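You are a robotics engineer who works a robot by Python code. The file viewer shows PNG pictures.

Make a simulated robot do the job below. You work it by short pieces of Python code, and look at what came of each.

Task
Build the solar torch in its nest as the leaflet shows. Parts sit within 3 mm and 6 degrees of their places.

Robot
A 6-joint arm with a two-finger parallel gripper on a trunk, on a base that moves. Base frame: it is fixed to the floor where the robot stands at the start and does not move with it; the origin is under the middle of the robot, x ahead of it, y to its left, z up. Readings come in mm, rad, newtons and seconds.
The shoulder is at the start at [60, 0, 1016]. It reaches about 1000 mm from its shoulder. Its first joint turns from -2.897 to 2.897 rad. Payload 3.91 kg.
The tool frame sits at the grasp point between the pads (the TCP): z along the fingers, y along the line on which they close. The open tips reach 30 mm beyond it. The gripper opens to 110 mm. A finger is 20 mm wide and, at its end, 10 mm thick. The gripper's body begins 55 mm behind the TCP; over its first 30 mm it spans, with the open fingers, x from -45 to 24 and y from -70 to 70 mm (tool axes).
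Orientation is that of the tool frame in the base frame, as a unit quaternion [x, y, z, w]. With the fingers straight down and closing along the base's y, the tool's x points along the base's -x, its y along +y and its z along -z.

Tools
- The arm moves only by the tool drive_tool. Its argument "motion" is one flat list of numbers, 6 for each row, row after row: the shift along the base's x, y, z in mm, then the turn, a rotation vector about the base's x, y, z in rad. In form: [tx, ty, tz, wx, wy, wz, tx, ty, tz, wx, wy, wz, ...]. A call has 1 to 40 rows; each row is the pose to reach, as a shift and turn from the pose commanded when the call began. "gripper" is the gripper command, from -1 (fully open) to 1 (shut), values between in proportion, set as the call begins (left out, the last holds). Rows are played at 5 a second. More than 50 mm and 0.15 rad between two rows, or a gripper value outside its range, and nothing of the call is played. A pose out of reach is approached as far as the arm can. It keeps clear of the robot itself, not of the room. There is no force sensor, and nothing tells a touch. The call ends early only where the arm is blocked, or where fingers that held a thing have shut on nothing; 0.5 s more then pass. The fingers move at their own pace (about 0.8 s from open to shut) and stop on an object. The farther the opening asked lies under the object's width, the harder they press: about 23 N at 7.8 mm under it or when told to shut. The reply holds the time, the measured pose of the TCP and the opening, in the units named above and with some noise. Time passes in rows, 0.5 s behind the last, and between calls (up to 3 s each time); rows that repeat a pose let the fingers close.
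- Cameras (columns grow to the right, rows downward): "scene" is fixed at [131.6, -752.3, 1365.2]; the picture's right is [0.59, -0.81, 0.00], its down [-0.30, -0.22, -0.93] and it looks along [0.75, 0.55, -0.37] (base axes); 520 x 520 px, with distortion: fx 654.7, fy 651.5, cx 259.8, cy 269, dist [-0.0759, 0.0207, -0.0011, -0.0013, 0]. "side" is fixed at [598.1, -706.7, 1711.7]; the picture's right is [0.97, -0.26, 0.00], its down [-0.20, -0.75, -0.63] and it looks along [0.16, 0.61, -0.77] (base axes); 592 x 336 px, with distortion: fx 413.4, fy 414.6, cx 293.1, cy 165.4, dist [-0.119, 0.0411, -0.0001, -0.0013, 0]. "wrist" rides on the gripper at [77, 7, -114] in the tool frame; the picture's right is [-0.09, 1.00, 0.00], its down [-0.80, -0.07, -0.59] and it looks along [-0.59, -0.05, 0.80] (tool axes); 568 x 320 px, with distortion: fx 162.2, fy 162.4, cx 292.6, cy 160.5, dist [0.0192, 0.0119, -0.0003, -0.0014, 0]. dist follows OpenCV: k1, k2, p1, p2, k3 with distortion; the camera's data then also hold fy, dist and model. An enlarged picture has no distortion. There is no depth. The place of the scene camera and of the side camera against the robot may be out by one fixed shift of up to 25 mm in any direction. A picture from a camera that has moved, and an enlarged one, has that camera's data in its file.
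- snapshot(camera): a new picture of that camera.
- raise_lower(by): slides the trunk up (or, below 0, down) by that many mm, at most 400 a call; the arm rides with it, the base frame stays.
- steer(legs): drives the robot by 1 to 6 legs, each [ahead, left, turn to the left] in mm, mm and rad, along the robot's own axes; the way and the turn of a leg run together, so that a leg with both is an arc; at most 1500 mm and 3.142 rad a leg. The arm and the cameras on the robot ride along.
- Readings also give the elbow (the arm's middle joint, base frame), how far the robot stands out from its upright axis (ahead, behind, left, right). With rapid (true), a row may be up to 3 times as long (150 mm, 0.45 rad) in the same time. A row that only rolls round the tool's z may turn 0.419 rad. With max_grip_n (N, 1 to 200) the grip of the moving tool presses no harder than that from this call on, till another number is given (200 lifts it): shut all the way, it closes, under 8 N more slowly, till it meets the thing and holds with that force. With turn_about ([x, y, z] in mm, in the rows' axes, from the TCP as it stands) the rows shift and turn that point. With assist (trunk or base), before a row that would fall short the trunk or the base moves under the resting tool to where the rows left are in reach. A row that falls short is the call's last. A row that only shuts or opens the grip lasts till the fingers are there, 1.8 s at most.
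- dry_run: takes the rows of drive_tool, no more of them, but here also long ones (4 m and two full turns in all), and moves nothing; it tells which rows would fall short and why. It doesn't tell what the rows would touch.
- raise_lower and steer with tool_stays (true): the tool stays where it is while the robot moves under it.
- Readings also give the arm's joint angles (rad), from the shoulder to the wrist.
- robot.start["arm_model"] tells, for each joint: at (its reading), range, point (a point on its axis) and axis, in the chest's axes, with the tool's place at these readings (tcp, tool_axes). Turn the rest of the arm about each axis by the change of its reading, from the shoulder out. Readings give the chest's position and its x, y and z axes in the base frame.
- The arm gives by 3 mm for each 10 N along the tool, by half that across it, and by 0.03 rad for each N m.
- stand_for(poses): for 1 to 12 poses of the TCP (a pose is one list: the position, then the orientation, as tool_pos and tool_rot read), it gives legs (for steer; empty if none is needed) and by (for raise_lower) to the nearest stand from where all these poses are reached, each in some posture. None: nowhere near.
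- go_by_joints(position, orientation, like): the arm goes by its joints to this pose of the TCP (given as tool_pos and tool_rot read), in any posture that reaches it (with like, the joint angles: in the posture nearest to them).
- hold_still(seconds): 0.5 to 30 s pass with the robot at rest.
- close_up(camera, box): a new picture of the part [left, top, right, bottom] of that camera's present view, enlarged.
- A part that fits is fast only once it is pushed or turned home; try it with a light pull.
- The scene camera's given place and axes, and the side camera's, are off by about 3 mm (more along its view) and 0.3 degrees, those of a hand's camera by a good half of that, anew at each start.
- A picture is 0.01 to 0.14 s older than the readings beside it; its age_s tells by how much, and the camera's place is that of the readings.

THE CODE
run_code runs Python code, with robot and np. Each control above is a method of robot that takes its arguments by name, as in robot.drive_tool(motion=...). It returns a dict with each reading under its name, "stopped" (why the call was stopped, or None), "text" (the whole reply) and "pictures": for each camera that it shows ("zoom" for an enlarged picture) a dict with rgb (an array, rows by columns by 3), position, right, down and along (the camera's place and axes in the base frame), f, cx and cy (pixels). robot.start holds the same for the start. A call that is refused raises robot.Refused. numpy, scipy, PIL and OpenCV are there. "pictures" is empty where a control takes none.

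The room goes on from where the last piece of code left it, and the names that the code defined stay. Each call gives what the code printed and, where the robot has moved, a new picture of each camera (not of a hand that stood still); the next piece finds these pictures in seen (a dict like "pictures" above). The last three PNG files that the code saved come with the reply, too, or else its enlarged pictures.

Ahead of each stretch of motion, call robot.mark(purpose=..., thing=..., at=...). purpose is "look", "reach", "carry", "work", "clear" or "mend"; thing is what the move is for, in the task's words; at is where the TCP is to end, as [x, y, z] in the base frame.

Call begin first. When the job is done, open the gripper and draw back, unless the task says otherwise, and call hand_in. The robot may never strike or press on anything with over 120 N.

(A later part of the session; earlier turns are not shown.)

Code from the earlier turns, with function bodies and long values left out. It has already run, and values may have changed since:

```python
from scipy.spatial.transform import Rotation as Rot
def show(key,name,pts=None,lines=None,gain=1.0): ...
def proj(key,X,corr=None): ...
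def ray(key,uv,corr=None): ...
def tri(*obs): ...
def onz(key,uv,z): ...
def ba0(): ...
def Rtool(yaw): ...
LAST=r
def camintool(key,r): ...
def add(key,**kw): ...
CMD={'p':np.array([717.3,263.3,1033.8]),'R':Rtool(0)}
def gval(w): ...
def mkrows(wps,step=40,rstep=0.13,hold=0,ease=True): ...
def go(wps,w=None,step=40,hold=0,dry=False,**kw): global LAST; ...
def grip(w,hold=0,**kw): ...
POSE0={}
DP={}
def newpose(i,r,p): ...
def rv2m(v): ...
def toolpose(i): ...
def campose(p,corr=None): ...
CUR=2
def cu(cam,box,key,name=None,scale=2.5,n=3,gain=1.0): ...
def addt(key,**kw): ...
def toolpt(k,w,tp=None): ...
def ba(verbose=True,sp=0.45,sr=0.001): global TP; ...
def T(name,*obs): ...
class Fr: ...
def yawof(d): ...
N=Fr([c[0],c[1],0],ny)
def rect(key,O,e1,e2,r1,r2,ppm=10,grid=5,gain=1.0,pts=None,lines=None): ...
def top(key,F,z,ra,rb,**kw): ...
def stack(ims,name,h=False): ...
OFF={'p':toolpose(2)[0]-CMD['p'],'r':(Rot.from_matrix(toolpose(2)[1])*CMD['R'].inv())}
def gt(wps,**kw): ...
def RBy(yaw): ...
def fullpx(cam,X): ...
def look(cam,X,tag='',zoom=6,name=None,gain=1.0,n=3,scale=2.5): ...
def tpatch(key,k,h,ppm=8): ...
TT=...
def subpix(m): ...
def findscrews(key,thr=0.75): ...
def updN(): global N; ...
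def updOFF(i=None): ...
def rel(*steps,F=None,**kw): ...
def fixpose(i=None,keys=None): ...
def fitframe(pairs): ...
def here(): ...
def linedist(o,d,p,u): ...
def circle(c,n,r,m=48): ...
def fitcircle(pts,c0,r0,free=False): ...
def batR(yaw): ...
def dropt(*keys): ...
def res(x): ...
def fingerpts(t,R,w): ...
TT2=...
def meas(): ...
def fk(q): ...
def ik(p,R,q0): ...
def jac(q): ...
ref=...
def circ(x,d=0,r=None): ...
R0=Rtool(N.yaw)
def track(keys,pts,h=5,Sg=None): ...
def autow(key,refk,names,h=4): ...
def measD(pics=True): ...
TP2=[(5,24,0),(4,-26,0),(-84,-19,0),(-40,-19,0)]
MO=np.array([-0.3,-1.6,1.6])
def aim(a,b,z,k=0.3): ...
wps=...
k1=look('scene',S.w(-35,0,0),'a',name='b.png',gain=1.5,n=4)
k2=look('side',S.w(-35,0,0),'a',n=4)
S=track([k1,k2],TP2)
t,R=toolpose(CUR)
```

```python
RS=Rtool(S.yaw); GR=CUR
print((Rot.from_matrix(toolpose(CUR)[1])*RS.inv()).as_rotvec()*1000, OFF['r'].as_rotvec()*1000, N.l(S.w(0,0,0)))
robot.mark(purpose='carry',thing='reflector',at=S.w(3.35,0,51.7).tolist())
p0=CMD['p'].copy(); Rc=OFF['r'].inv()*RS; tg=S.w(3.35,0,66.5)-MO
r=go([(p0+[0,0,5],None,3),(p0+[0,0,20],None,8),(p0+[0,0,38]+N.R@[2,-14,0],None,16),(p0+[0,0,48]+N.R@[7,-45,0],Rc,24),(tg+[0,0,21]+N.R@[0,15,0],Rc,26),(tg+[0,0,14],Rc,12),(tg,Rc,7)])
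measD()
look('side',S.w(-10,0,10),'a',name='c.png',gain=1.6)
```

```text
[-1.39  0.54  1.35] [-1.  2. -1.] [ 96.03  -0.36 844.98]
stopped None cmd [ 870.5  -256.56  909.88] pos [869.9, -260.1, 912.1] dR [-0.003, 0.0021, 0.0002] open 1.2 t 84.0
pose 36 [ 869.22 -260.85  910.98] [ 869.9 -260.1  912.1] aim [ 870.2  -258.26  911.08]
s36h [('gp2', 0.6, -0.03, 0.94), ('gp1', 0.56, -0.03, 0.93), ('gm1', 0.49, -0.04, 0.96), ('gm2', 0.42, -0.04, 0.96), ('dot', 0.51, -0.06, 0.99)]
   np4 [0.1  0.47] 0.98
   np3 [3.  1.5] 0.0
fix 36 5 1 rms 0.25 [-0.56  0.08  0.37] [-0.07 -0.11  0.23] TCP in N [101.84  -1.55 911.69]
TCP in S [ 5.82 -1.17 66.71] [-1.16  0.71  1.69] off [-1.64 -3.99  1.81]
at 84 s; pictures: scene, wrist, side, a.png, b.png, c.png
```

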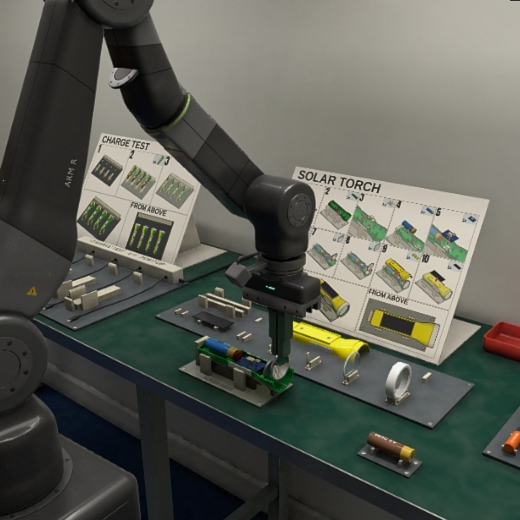

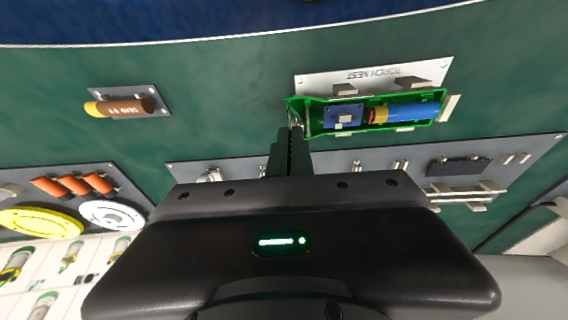

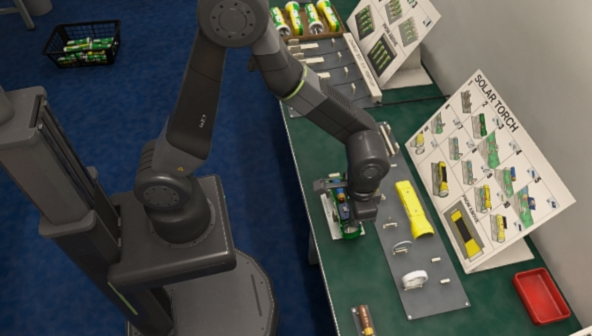

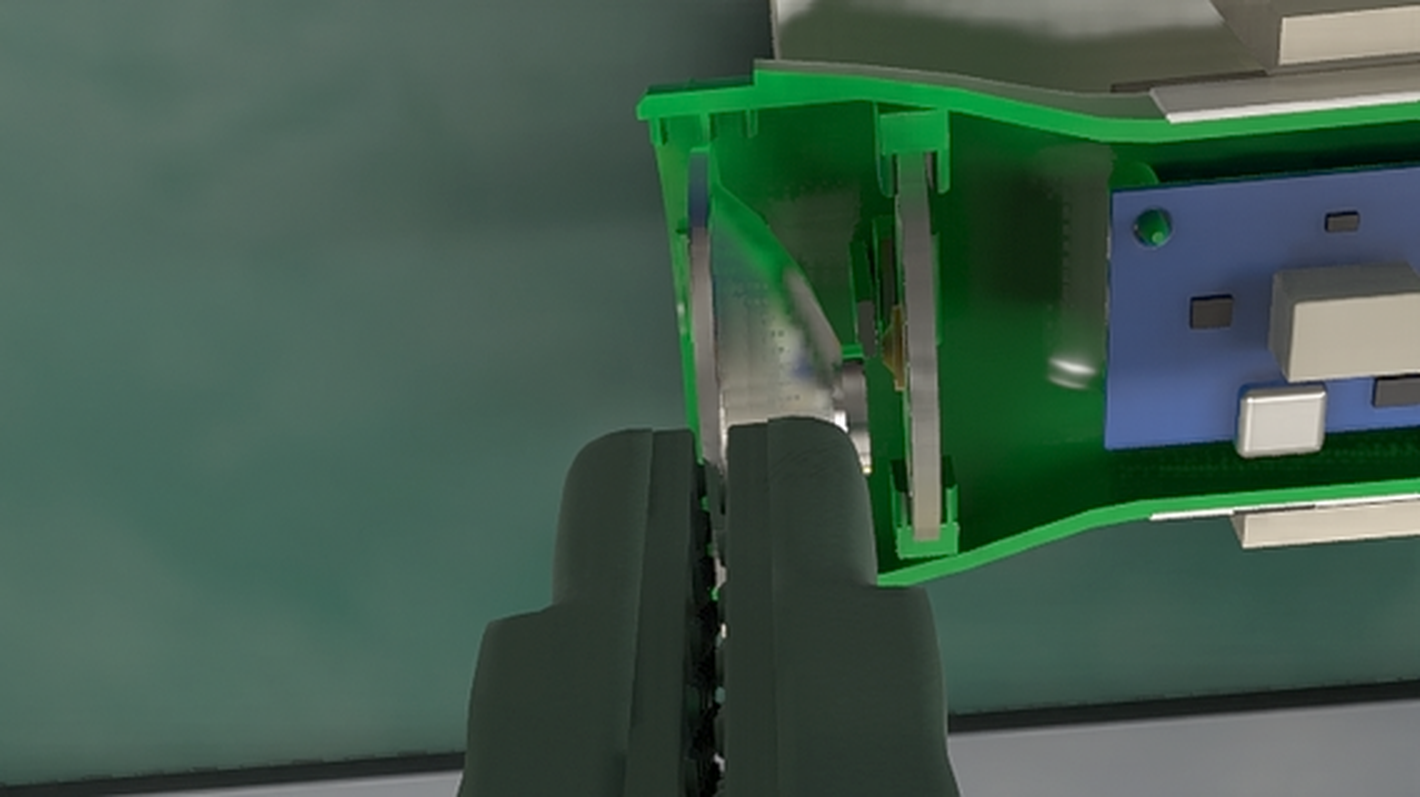

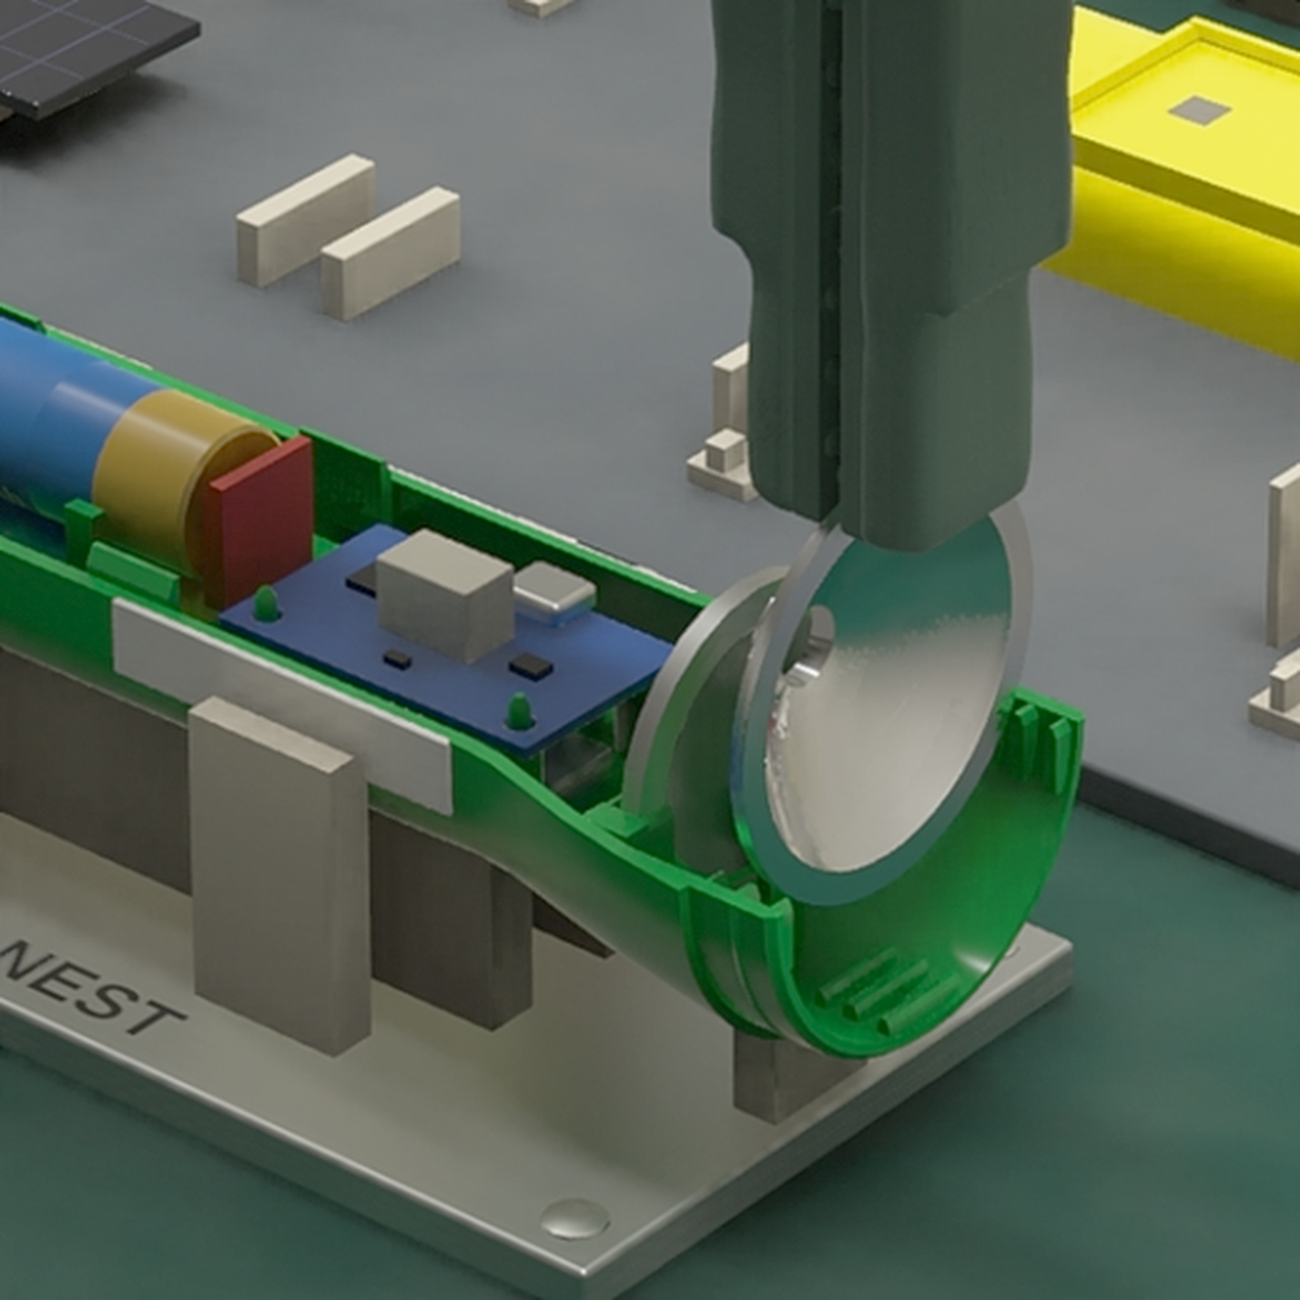

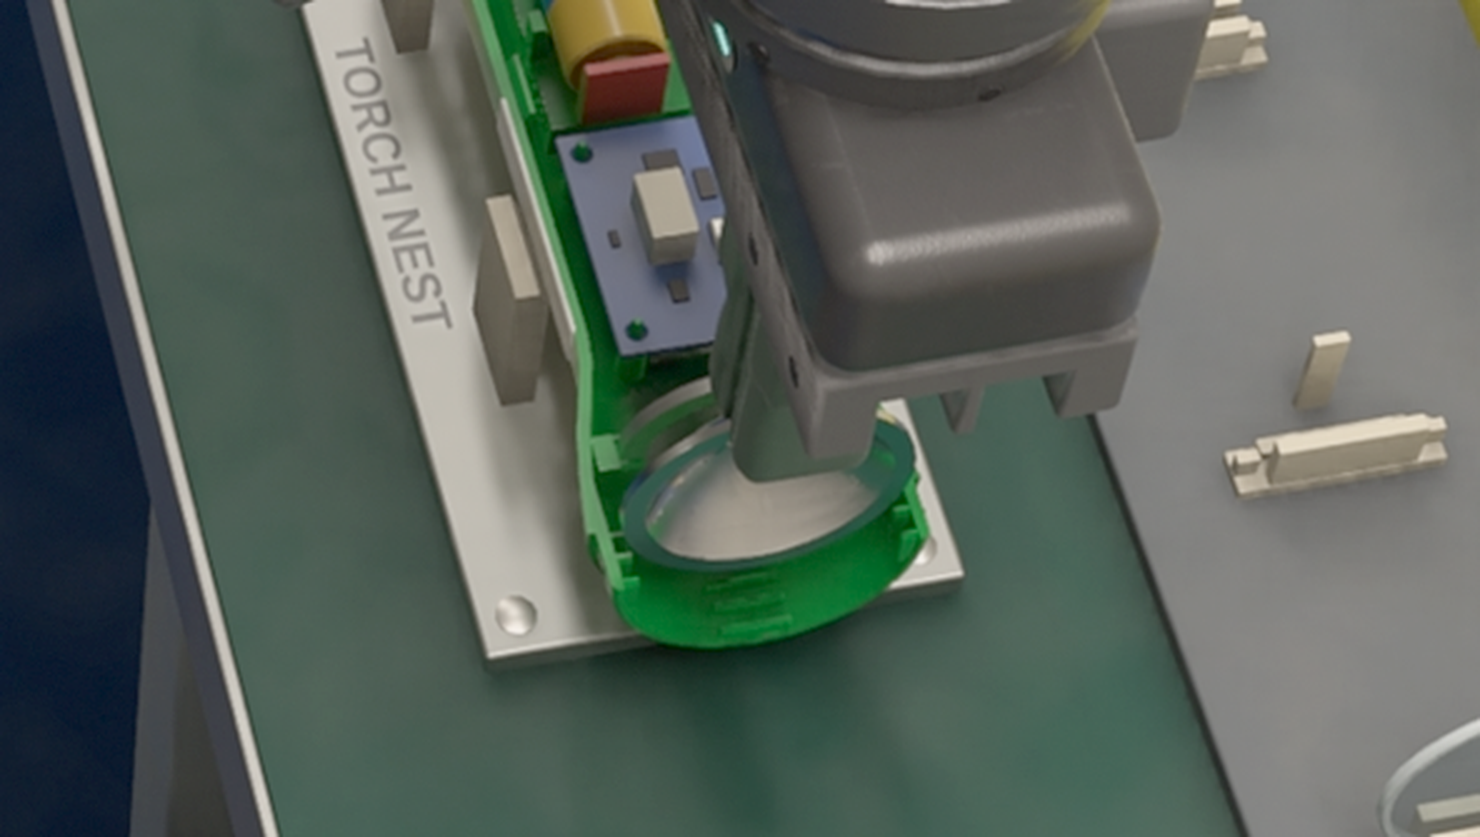

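```python
for i in sorted(DP):
    if i in POSE0 and 'cmd' in POSE0[i]:
        c=POSE0[i]['cmd'][0]; t,R=toolpose(i)
        print(i,N.l(c),'off(N)',N.R.T@(t-c),'read-cmd',N.R.T@(POSE0[i]['pr']-c),'cam-cmd',N.R.T@(POSE0[i]['pc']-c),(Rot.from_matrix(R)*POSE0[i]['cmd'][1].inv()).as_rotvec()*1000)
print(LAST['text'])
```

```text
0 [-190.83  192.07  940.  ] off(N) [-309.17 -801.98   94.31] read-cmd [-309.49 -802.09   94.5 ] cam-cmd [-308.85 -801.88   94.12] [   -1.62    -0.62 -1502.35]
1 [-190.83  192.07  940.  ] off(N) [-220.38 -379.64   93.18] read-cmd [-220.31 -378.14   93.2 ] cam-cmd [-220.18 -378.89   94.12] [   -2.4     -2.98 -1503.75]
2 [-190.83  192.07  940.  ] off(N) [-0.28  0.18  2.61] read-cmd [ 0.01 -0.1   3.1 ] cam-cmd [0.3  0.77 2.91] [-0.64 -2.37 -2.45]
3 [-191.25  186.65  851.9 ] off(N) [0.03 0.54 3.15] read-cmd [0.5  1.01 3.5 ] cam-cmd [0.57 1.38 3.24] [-0.19 -2.43  0.21]
4 [ -1.78  -0.27 888.47] off(N) [ 1.7  -0.89  1.35] read-cmd [ 1.92 -0.52  0.43] cam-cmd [ 2.18 -1.19  0.55] [1.42 2.54 2.75]
5 [ -3.08   1.03 862.77] off(N) [1.46 0.45 2.31] read-cmd [1.08 0.25 2.43] cam-cmd [1.31 0.24 2.32] [1.63 2.43 2.5 ]
6 [ -3.08   0.13 860.77] off(N) [1.56 0.82 4.3 ] read-cmd [1.21 0.66 4.33] cam-cmd [1.28 0.21 4.45] [1.43 0.91 2.78]
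7 [-238.65  109.72  859.4 ] off(N) [ 0.16 -0.2   0.44] read-cmd [0.43 0.31 1.  ] cam-cmd [-0.85 -0.25  1.01] [0.47 2.67 3.31]
8 [-238.65  109.82  845.4 ] off(N) [ 0.69 -0.15  1.13] read-cmd [ 0.76 -0.37  0.4 ] cam-cmd [ 1.57 -0.19  0.48] [-1.17  4.16  3.01]
9 [ 41.58   1.04 876.77] off(N) [ 1.24 -0.94  2.7 ] read-cmd [ 1.56 -0.45  4.53] cam-cmd [ 1.18 -1.63  2.61] [-0.1  -2.87 -2.8 ]
10 [ 41.98   1.54 861.07] off(N) [1.79 0.05 3.1 ] read-cmd [1.3  0.06 3.13] cam-cmd [2.39 0.93 3.25] [-0.88 -1.26 -3.42]
11 [ 41.98   0.84 858.07] off(N) [1.81 0.53 6.05] read-cmd [1.21 0.56 6.13] cam-cmd [ 1.51 -0.19  6.3 ] [-0.87 -5.93 -2.94]
12 [197.5  136.9  890.47] off(N) [ 2.91 -0.38  1.36] read-cmd [ 3.88 -0.39  1.43] cam-cmd [ 3.7  -0.35  0.78] [ 1.31  4.28 -2.68]
13 [207.21 136.4  839.62] off(N) [ 0.77 -0.23  2.43] read-cmd [ 0.74 -0.67  2.98] cam-cmd [ 1.67 -1.02  2.47] [-5.05  1.98  2.18]
14 [209.45 136.24 838.67] off(N) [0.94 0.46 1.55] read-cmd [0.91 0.86 1.53] cam-cmd [-0.18  1.14  1.29] [-3.03  2.61  2.62]
15 [-29.69   1.04 889.05] off(N) [ 0.73 -1.04  1.36] read-cmd [ 0.58 -0.42  1.45] cam-cmd [ 1.07 -1.28  1.57] [-0.25  1.28 -1.54]
16 [-29.14   1.29 876.55] off(N) [1.43 0.13 3.56] read-cmd [1.17 0.21 4.65] cam-cmd [ 1.15 -0.99  3.81] [-1.75  1.64 -2.51]
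17 [-29.44   0.94 869.55] off(N) [1.33 0.58 8.39] read-cmd [1.02 1.33 8.65] cam-cmd [ 0.69 -0.44  8.48] [ 0.32 -3.59 -2.44]
18 [-22.44   0.41 892.55] off(N) [ 0.64 -0.33  0.65] read-cmd [ 0.28 -1.94  0.45] cam-cmd [0.95 0.04 0.33] [ 1.55 -0.03 -3.83]
19 [-22.44   0.41 881.55] off(N) [ 1.14 -0.58  5.14] read-cmd [1.15 0.22 5.95] cam-cmd [ 0.35 -0.96  5.57] [ 3.5  -2.44 -1.78]
20 [-22.44   0.41 878.55] off(N) [ 1.18 -0.33  7.81] read-cmd [1.13 0.42 8.75] cam-cmd [ 0.75 -0.04  7.83] [ 2.34 -5.15 -1.19]
21 [-44.5  116.91 853.17] off(N) [ 2.02 -0.01  0.74] read-cmd [1.62 0.37 0.93] cam-cmd [2.7  0.37 0.3 ] [-1.63  2.29 -2.56]
22 [-49.15 116.88 845.42] off(N) [1.76 0.53 1.23] read-cmd [0.97 0.25 1.98] cam-cmd [ 2.5   1.93 -0.19] [-1.13  2.43 -2.16]
23 [ 38.86   0.4  881.74] off(N) [2.03 0.35 1.48] read-cmd [1.68 0.13 0.96] cam-cmd [ 1.07 -0.83  0.71] [-3.76  1.25 -0.3 ]
24 [ 38.96  -0.1  874.14] off(N) [1.69 0.53 2.22] read-cmd [ 1.65 -0.37  3.16] cam-cmd [0.98 0.86 3.67] [-4.04 -0.03  0.2 ]
25 [ 38.96  -0.1  870.14] off(N) [1.86 0.43 6.16] read-cmd [ 1.85 -0.36  7.06] cam-cmd [1.22 0.77 7.6 ] [-2.02 -2.59  1.71]
26 [ 38.96  -0.1  876.64] off(N) [2.64 1.01 1.06] read-cmd [ 1.53 -0.18  1.06] cam-cmd [2.81 0.19 1.3 ] [-3.74  1.23  0.29]
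27 [ 38.65  -0.3  868.64] off(N) [2.03 0.3  7.59] read-cmd [1.92 0.33 7.26] cam-cmd [1.57 0.23 8.02] [-3.69 -0.34  0.63]
28 [ -0.71 109.98 877.5 ] off(N) [ 1.22 -0.21  0.19] read-cmd [ 1.49 -0.1   1.  ] cam-cmd [ 0.34 -0.19  0.73] [-2.71  3.39 -1.73]
29 [ -0.72 109.98 865.1 ] off(N) [ 1.6  -0.34  1.12] read-cmd [ 1.6 -1.6  1.4] cam-cmd [ 0.6  -0.61  2.59] [-2.72  3.02 -1.88]
30 [ 80.03   1.37 896.98] off(N) [1.18 0.29 1.75] read-cmd [0.78 0.96 2.02] cam-cmd [0.59 2.   1.22] [-1.85  2.36 -2.22]
31 [ 80.53   0.57 890.48] off(N) [ 2.39 -1.52  1.33] read-cmd [ 2.93 -0.57  2.02] cam-cmd [ 2.03 -0.29  1.04] [-1.4  0.8 -1.9]
32 [ 80.89  -0.04 881.98] off(N) [ 1.52 -0.39  2.52] read-cmd [0.8  1.13 2.52] cam-cmd [0.66 0.44 2.11] [-1.64  0.76 -2.03]
33 [ 80.89  -0.04 879.48] off(N) [ 1.41 -0.66  4.74] read-cmd [0.62 0.82 4.72] cam-cmd [ 1.87 -0.66  4.74] [-2.39 -2.65 -2.53]
34 [ 83.98 109.99 884.  ] off(N) [2.07 0.22 0.94] read-cmd [2.13 0.61 1.5 ] cam-cmd [2.63 1.3  1.19] [-2.48 -0.33 -1.25]
35 [ 83.68 109.99 883.5 ] off(N) [1.96 0.24 0.76] read-cmd [ 0.99 -0.38  0.9 ] cam-cmd [ 2.81 -0.44  1.8 ] [-2.39  2.53 -2.15]
36 [ 97.76  -0.17 909.88] off(N) [ 4.08 -1.37  1.81] read-cmd [ 3.57 -0.37  2.22] cam-cmd [ 4.37 -1.    1.1 ] [-2.16  2.71  0.69]
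clock: 84.0
tool_pos: [869.9, -260.1, 912.1]
tool_rot: [0.033, 0.999, -0.001, 0.0]
opening: 1.2
joint angles: [0.194, 0.569, 0.0, 1.775, -0.002, 0.796, -0.127]
elbow: [663.5, -153.2, 1404.6]
joints allow a turn about the tool's z of: [3.142, -2.793]
trunk travel left (down, up): [-431.0, 109.0]
robot x, y, heading: [417.1, -115.3, -0.006]
stands out: [518.0, 280.0, 280.0, 280.0]
chest position: [417.1, -115.8, 1016.6]
chest axes: [[1.0, -0.0016, -0.001], [0.0016, 1.0, 0.0004], [0.001, -0.0004, 1.0]]
at 84 s; pictures: none, as the robot has not moved
```

```python
pts=[('s36a',np.array(p,float)) for p in [(826,906),(900,882),(960,818),(1003,730),(1028,640),(1033,580),(770,877),(745,780)]]+[('d36a',np.array(p,float)) for p in [(626,525),(700,569),(790,561),(870,523),(914,468)]]
x=fitcircle(pts,S.w(6.7,-1,15),24.5,free=True); print(S.l(x[:3]))
ribs=[[S.w(a,s*21.5,0),S.w(a,s*24.75,0)] for a in (1.3,5.3,9.8) for s in (1,-1)]
n=N.R@np.array([1,x[4],x[5]])
L=[circle(x[:3],n,x[3],90),circle(x[:3]-1.85*n,n,x[3],90)]+ribs
cu('wrist',[265,85,335,125],'w36_z',n=4)
show('w36_z','a.png',gain=1.6); show('w36_z','b.png',lines=L,gain=1.6); show('s36a','c.png',lines=L,gain=1.6)
```

```text
circle [101.57  -0.48 858.49] r 24.01 tilt [-0.32  0.7 ] res 2.6
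[ 5.55 -0.11 13.51]
at 84 s; pictures: a.png, b.png, c.png
```

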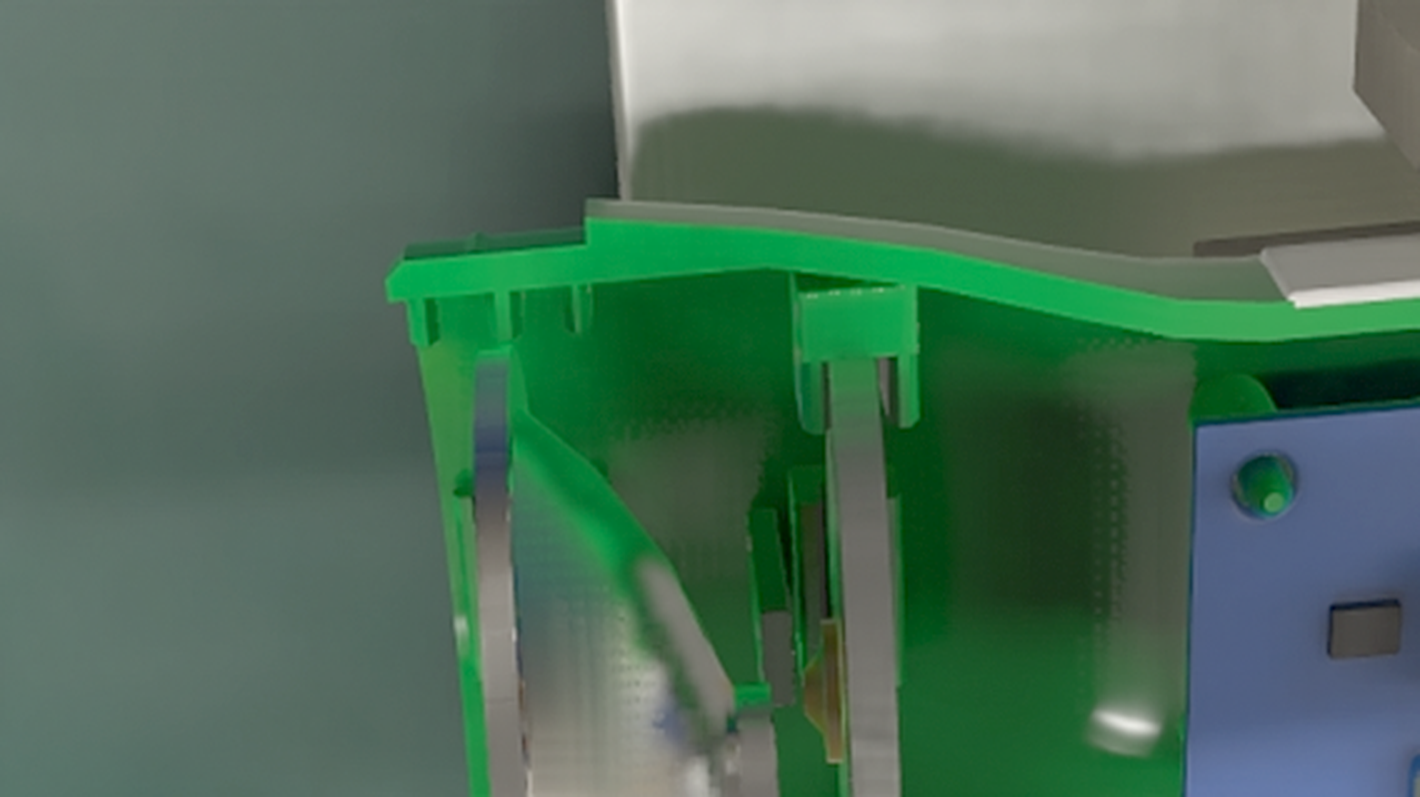

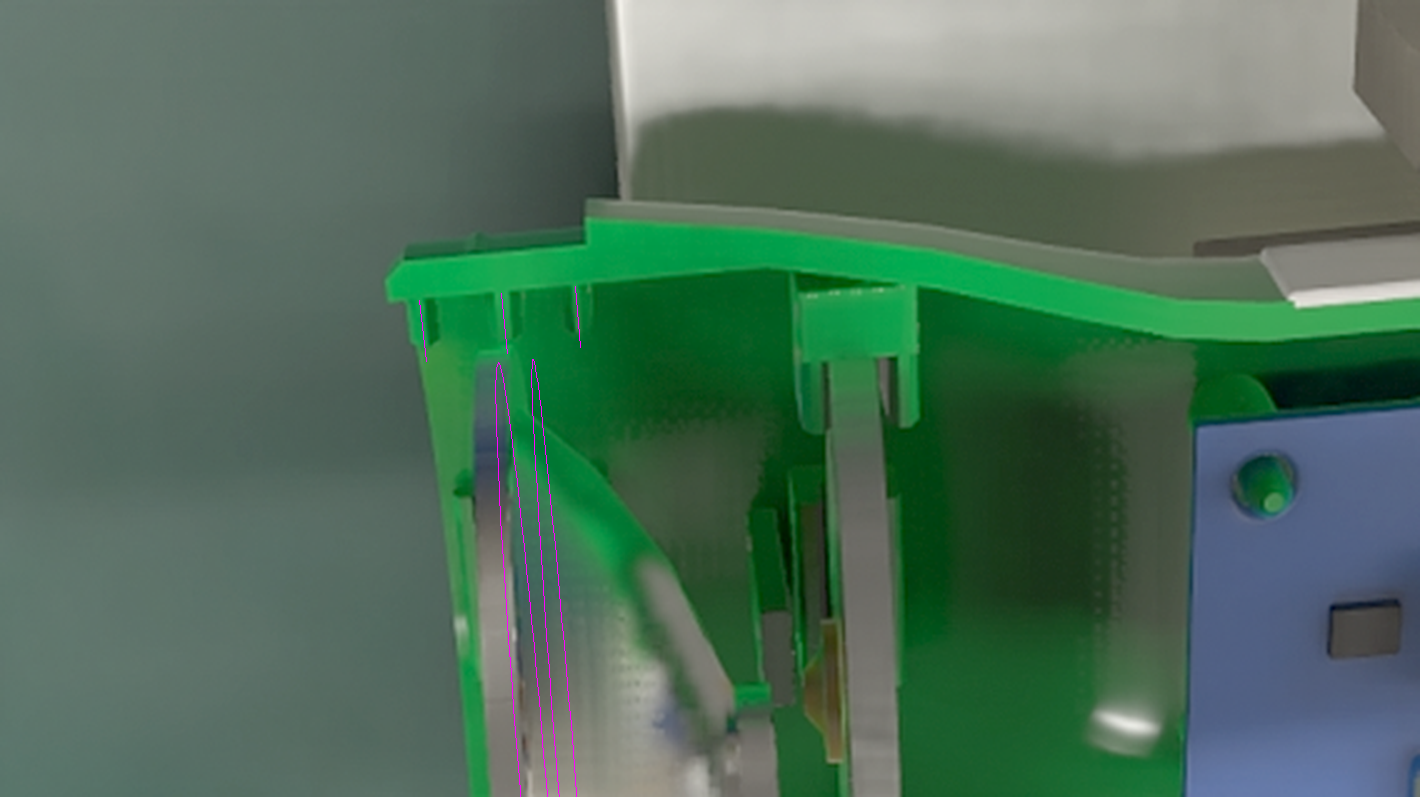

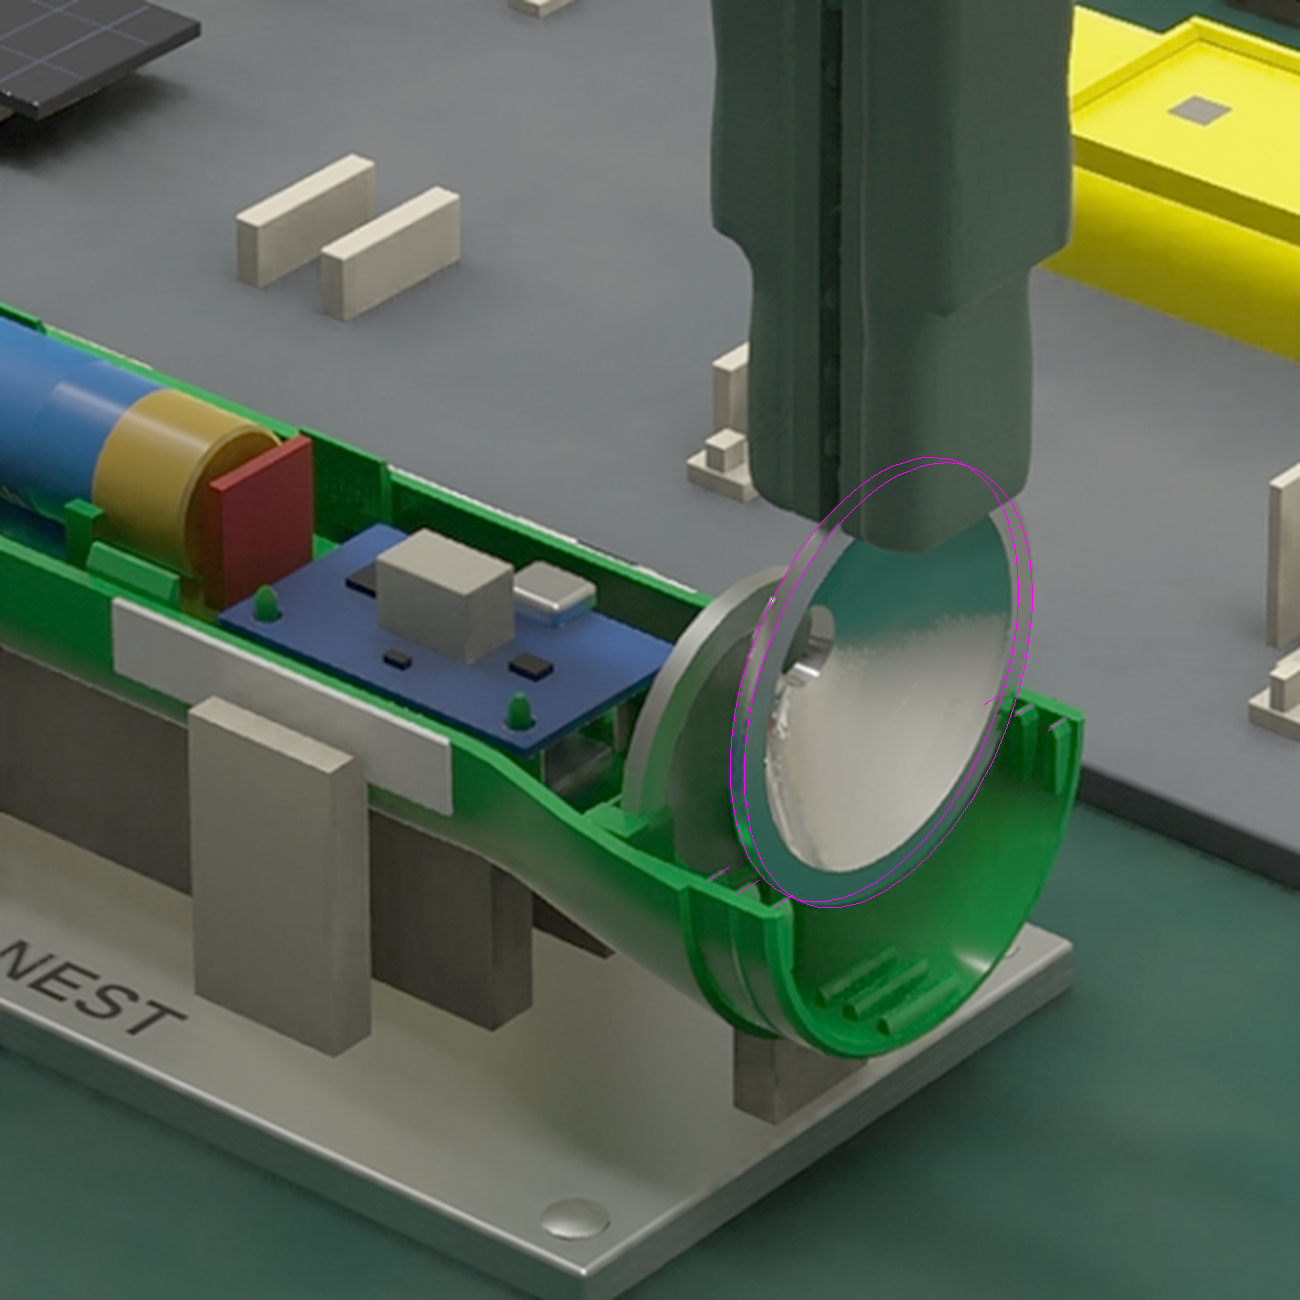

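```python
pts2=pts+[('w36_z',np.array(p,float)) for p in [(474,430),(481,600),(490,780),(479,354)]]
x=fitcircle(pts2,S.w(6.7,-1,15),24.5,free=True); print(S.l(x[:3]))
print(S.l(toolpose(CUR)[0]))
```

```text
circle [102.39  -1.19 858.97] r 24.05 tilt [-0.04 -0.43] res 3.1
[ 6.37 -0.81 13.99]
[ 5.82 -1.17 66.71]
at 84 s; pictures: none, as the robot has not moved
```

```python
r=rel((-2.0,0.6,-1.8,1.0),F=S)
def measH():
    here(); t,R=toolpose(CUR); TT.update(TT2); findscrews(look('scene',t+R@[20,0,-60],'h',n=2))
    cu('wrist',[265,85,335,125],'w%d_z'%CUR,'a.png',gain=1.6); cu('wrist',[285,65,405,133],'w%d_n'%CUR); autow('w%d_n'%CUR,'w30_a',['np4','np3'],h=3)
    fixpose(); t,R=toolpose(CUR); print('TCP in S',S.l(t),(Rot.from_matrix(R)*RS.inv()).as_rotvec()*1000,'off(N)',N.R.T@(t-CMD['p']))
    look('scene',S.w(-25,0,5),'a',name='b.png',gain=1.6)
measH()
```

```text
stopped None cmd [ 871.24 -254.6   908.08] pos [871.4, -257.0, 907.9] dR [-0.003, 0.0021, 0.0002] open 1.2 t 84.8
pose 37 [ 870.99 -256.57  908.97] [ 871.4 -257.   907.9] aim [ 870.94 -256.3   909.28]
s37h [('gp2', 0.13, 0.38, 0.94), ('gp1', 0.08, 0.35, 0.95), ('gm1', 0.02, 0.37, 0.96), ('dot', 0.04, 0.36, 0.99)]
   np4 [-0.42  0.57] 0.98
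   np3 [3.   1.62] 0.0
fix 37 4 1 rms 0.24 [-0.56 -0.34 -0.05] [0.01 0.02 0.16] TCP in N [ 98.24  -0.09 908.6 ]
TCP in S [ 2.21  0.27 63.62] [-1.91 -0.28  2.1 ] off(N) [ 2.48 -0.52  0.52]
at 85 s; pictures: scene, wrist, side, a.png, b.png
```

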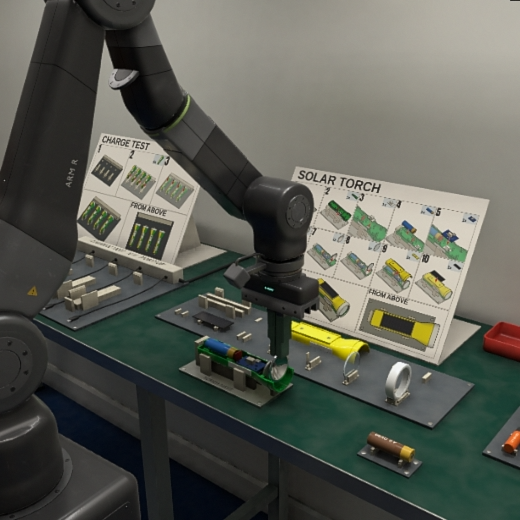

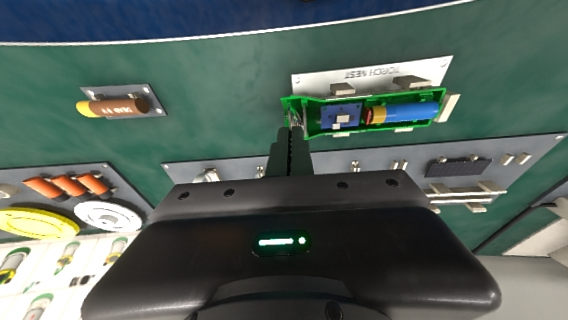

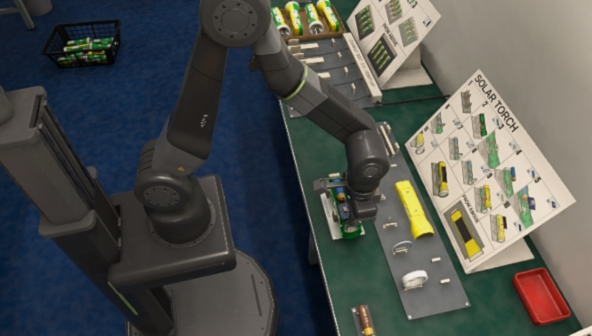

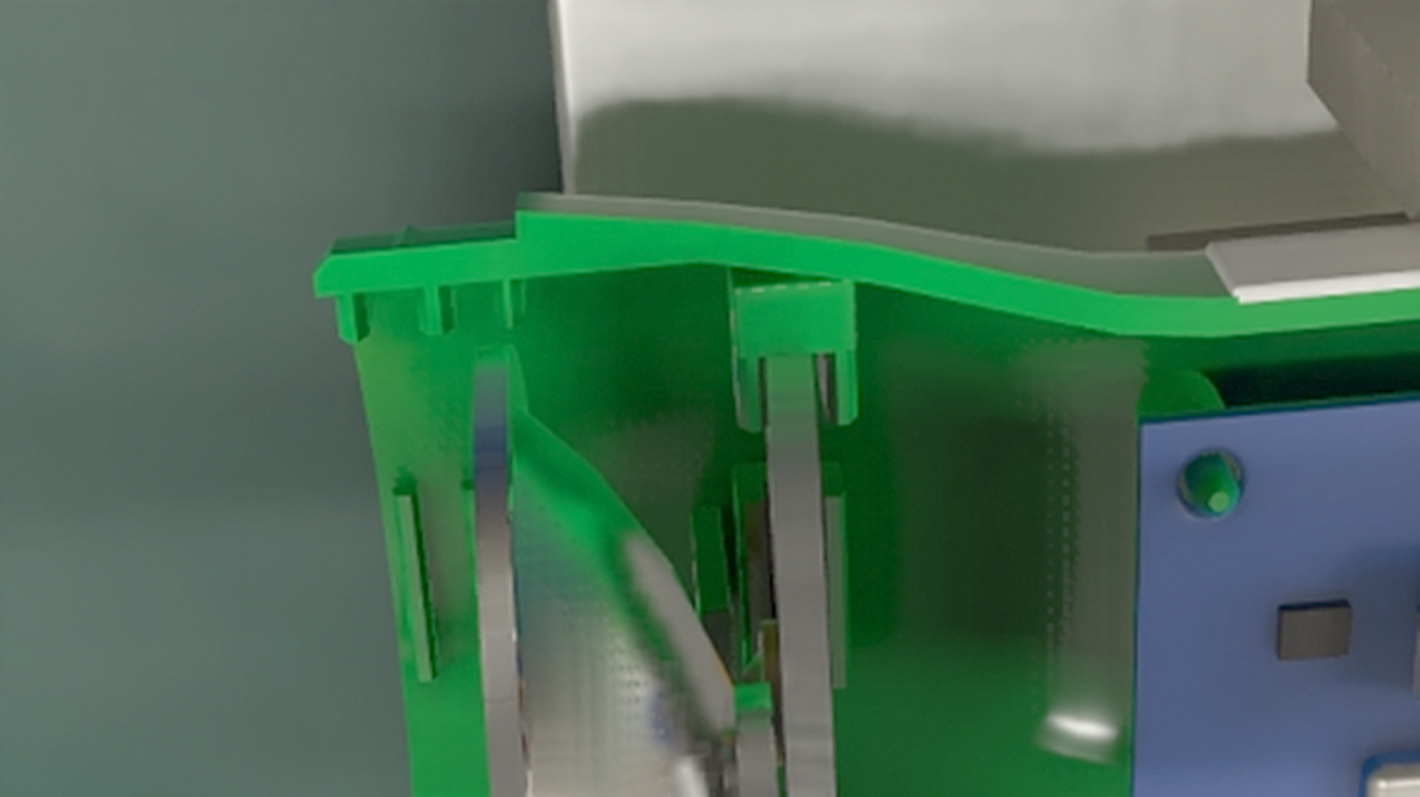

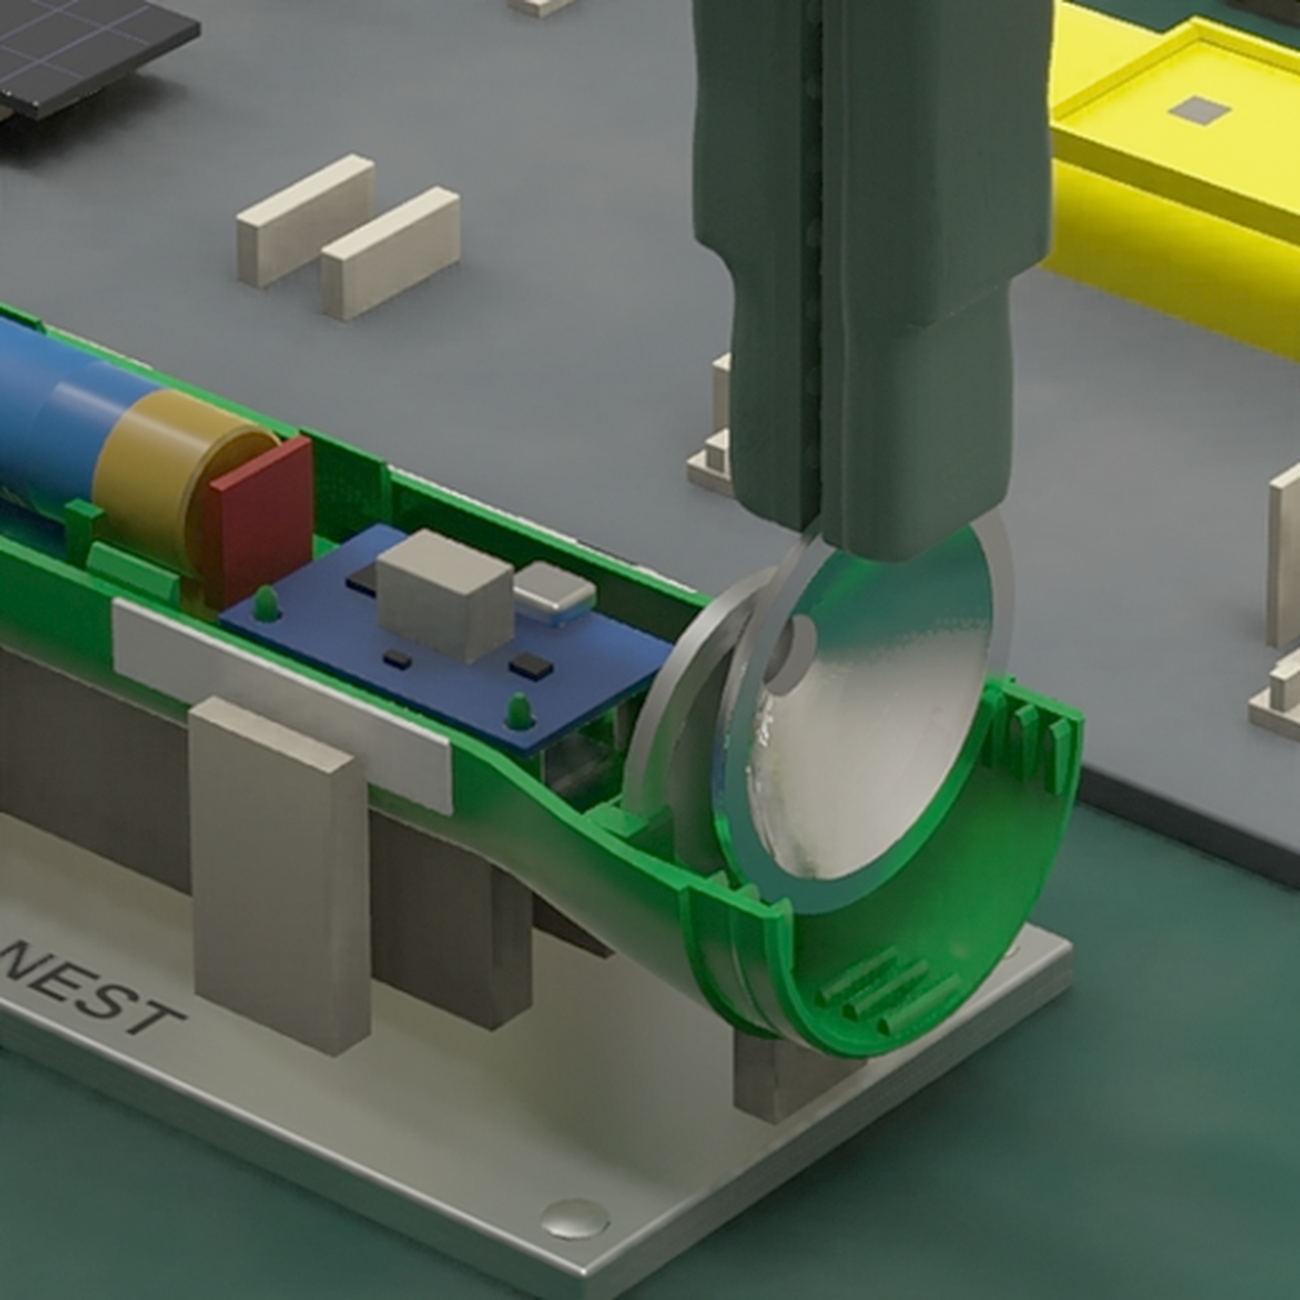

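```python
r=rel((1.25,-0.3,-0.8,1.6),(1.25,-0.3,-5.0,1.5),F=S)
measH()
```

```text
stopped None cmd [ 870.85 -255.83  903.08] pos [870.7, -257.1, 904.7] dR [-0.003, 0.0021, 0.0002] open 1.2 t 86.1
pose 38 [ 870.46 -258.43  903.59] [ 870.7 -257.1  904.7] aim [ 870.55 -257.53  904.28]
s38h [('gp2', 0.43, -0.11, 0.95), ('gp1', 0.39, -0.09, 0.95), ('gm1', 0.34, -0.1, 0.97), ('gm2', 0.29, -0.09, 0.97), ('dot', 0.33, -0.11, 0.99)]
   np4 [0.28 0.13] 0.98
   np3 [3.   1.25] 0.0
fix 38 5 1 rms 0.2 [-0.17  0.23  0.21] [ 0.22 -0.08  0.24] TCP in N [ 99.01  -0.24 904.14]
TCP in S [ 2.99  0.13 59.16] [-1.71  0.15  1.83] off(N) [ 2.   -0.37  1.06]
at 86 s; pictures: scene, wrist, side, a.png, b.png
```

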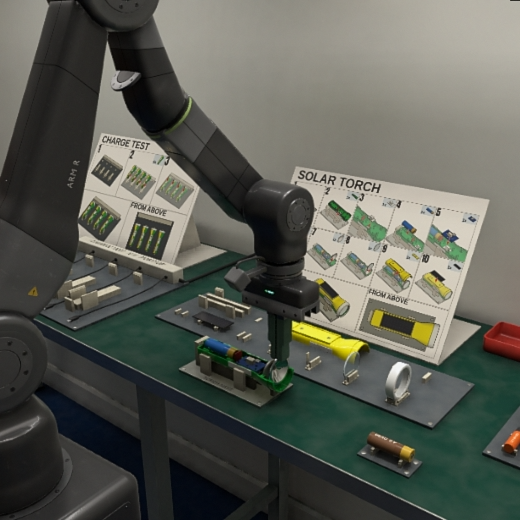

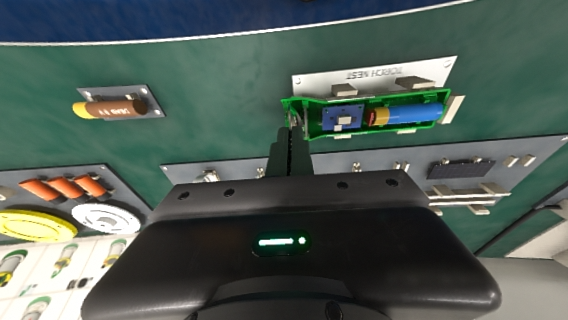

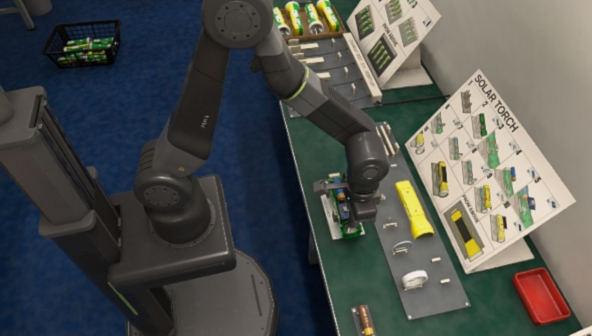

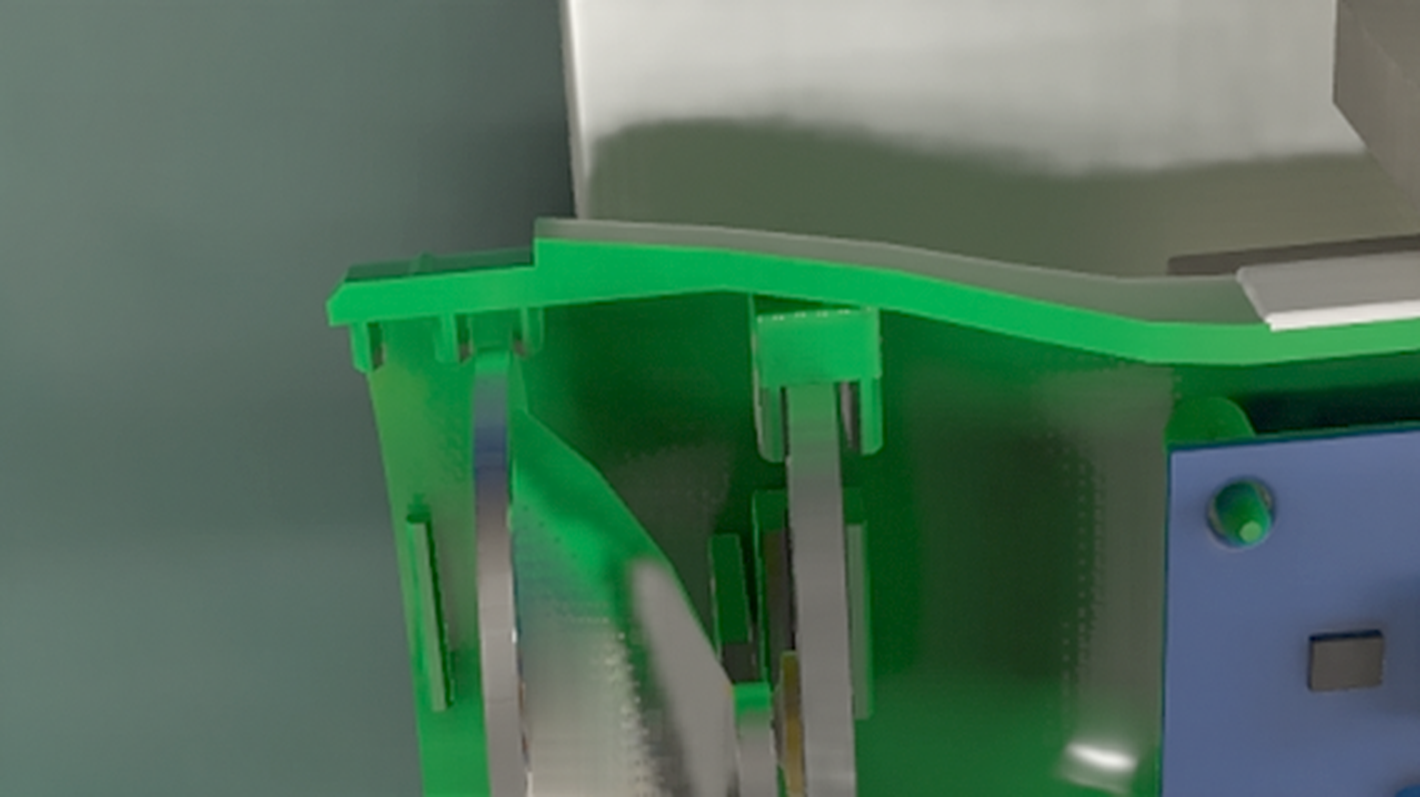

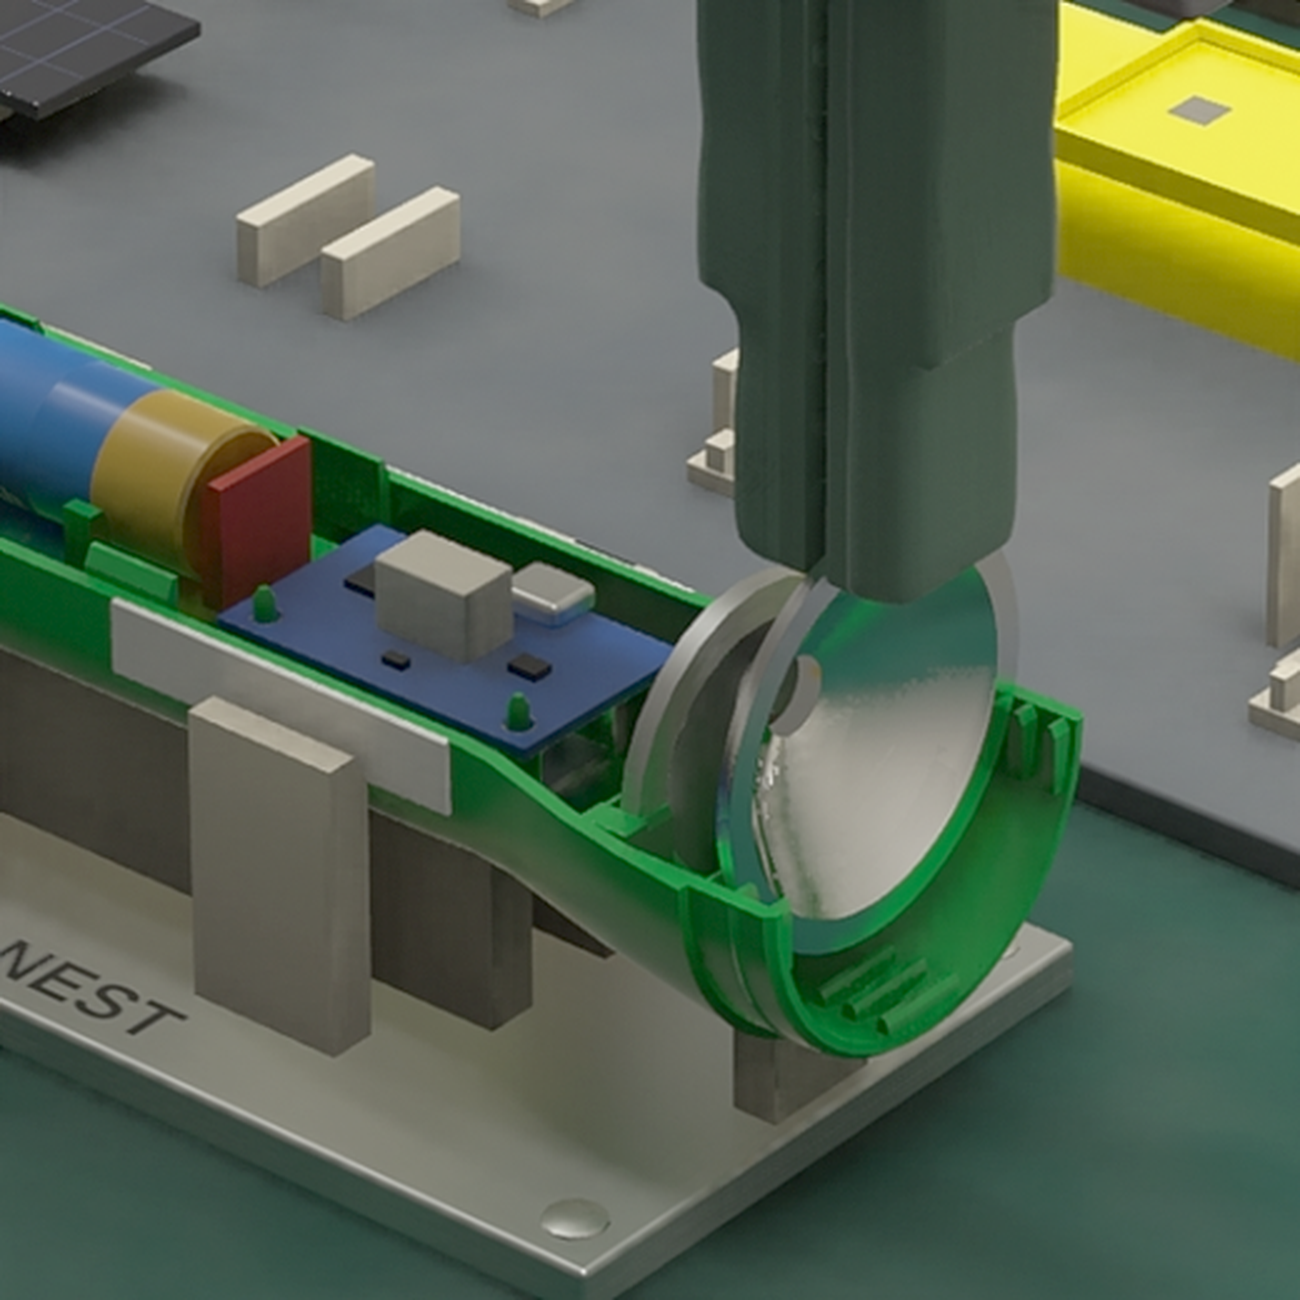

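```python
r=rel((0.1,-0.1,-7.6,1.9),F=S)
measH(); look('side',S.w(-25,0,5),'a',name='c.png',gain=1.6)
```

```text
stopped None cmd [ 870.75 -255.92  895.48] pos [870.4, -258.8, 896.1] dR [-0.0031, 0.0001, 0.0002] open 1.2 t 87.4
pose 39 [ 871.   -257.85  896.89] [ 870.4 -258.8  896.1] aim [ 870.45 -257.62  896.68]
s39h [('gp2', 0.65, 1.19, 0.93), ('gp1', 0.58, 1.16, 0.92), ('gm2', 0.38, 1.21, 0.97), ('dot', 0.51, 1.13, 0.99)]
   np4 [-0.52  1.33] 0.98
   np3 [3.   2.38] 0.0
fix 39 4 1 rms 0.46 [-1.17 -0.32 -0.49] [0.3  0.04 0.33] TCP in N [ 99.71  -0.9  896.16]
TCP in S [ 3.68 -0.54 51.18] [-1.73 -1.35  1.86] off(N) [ 2.6  -0.93  0.68]
at 87 s; pictures: scene, wrist, side, a.png, b.png, c.png
```

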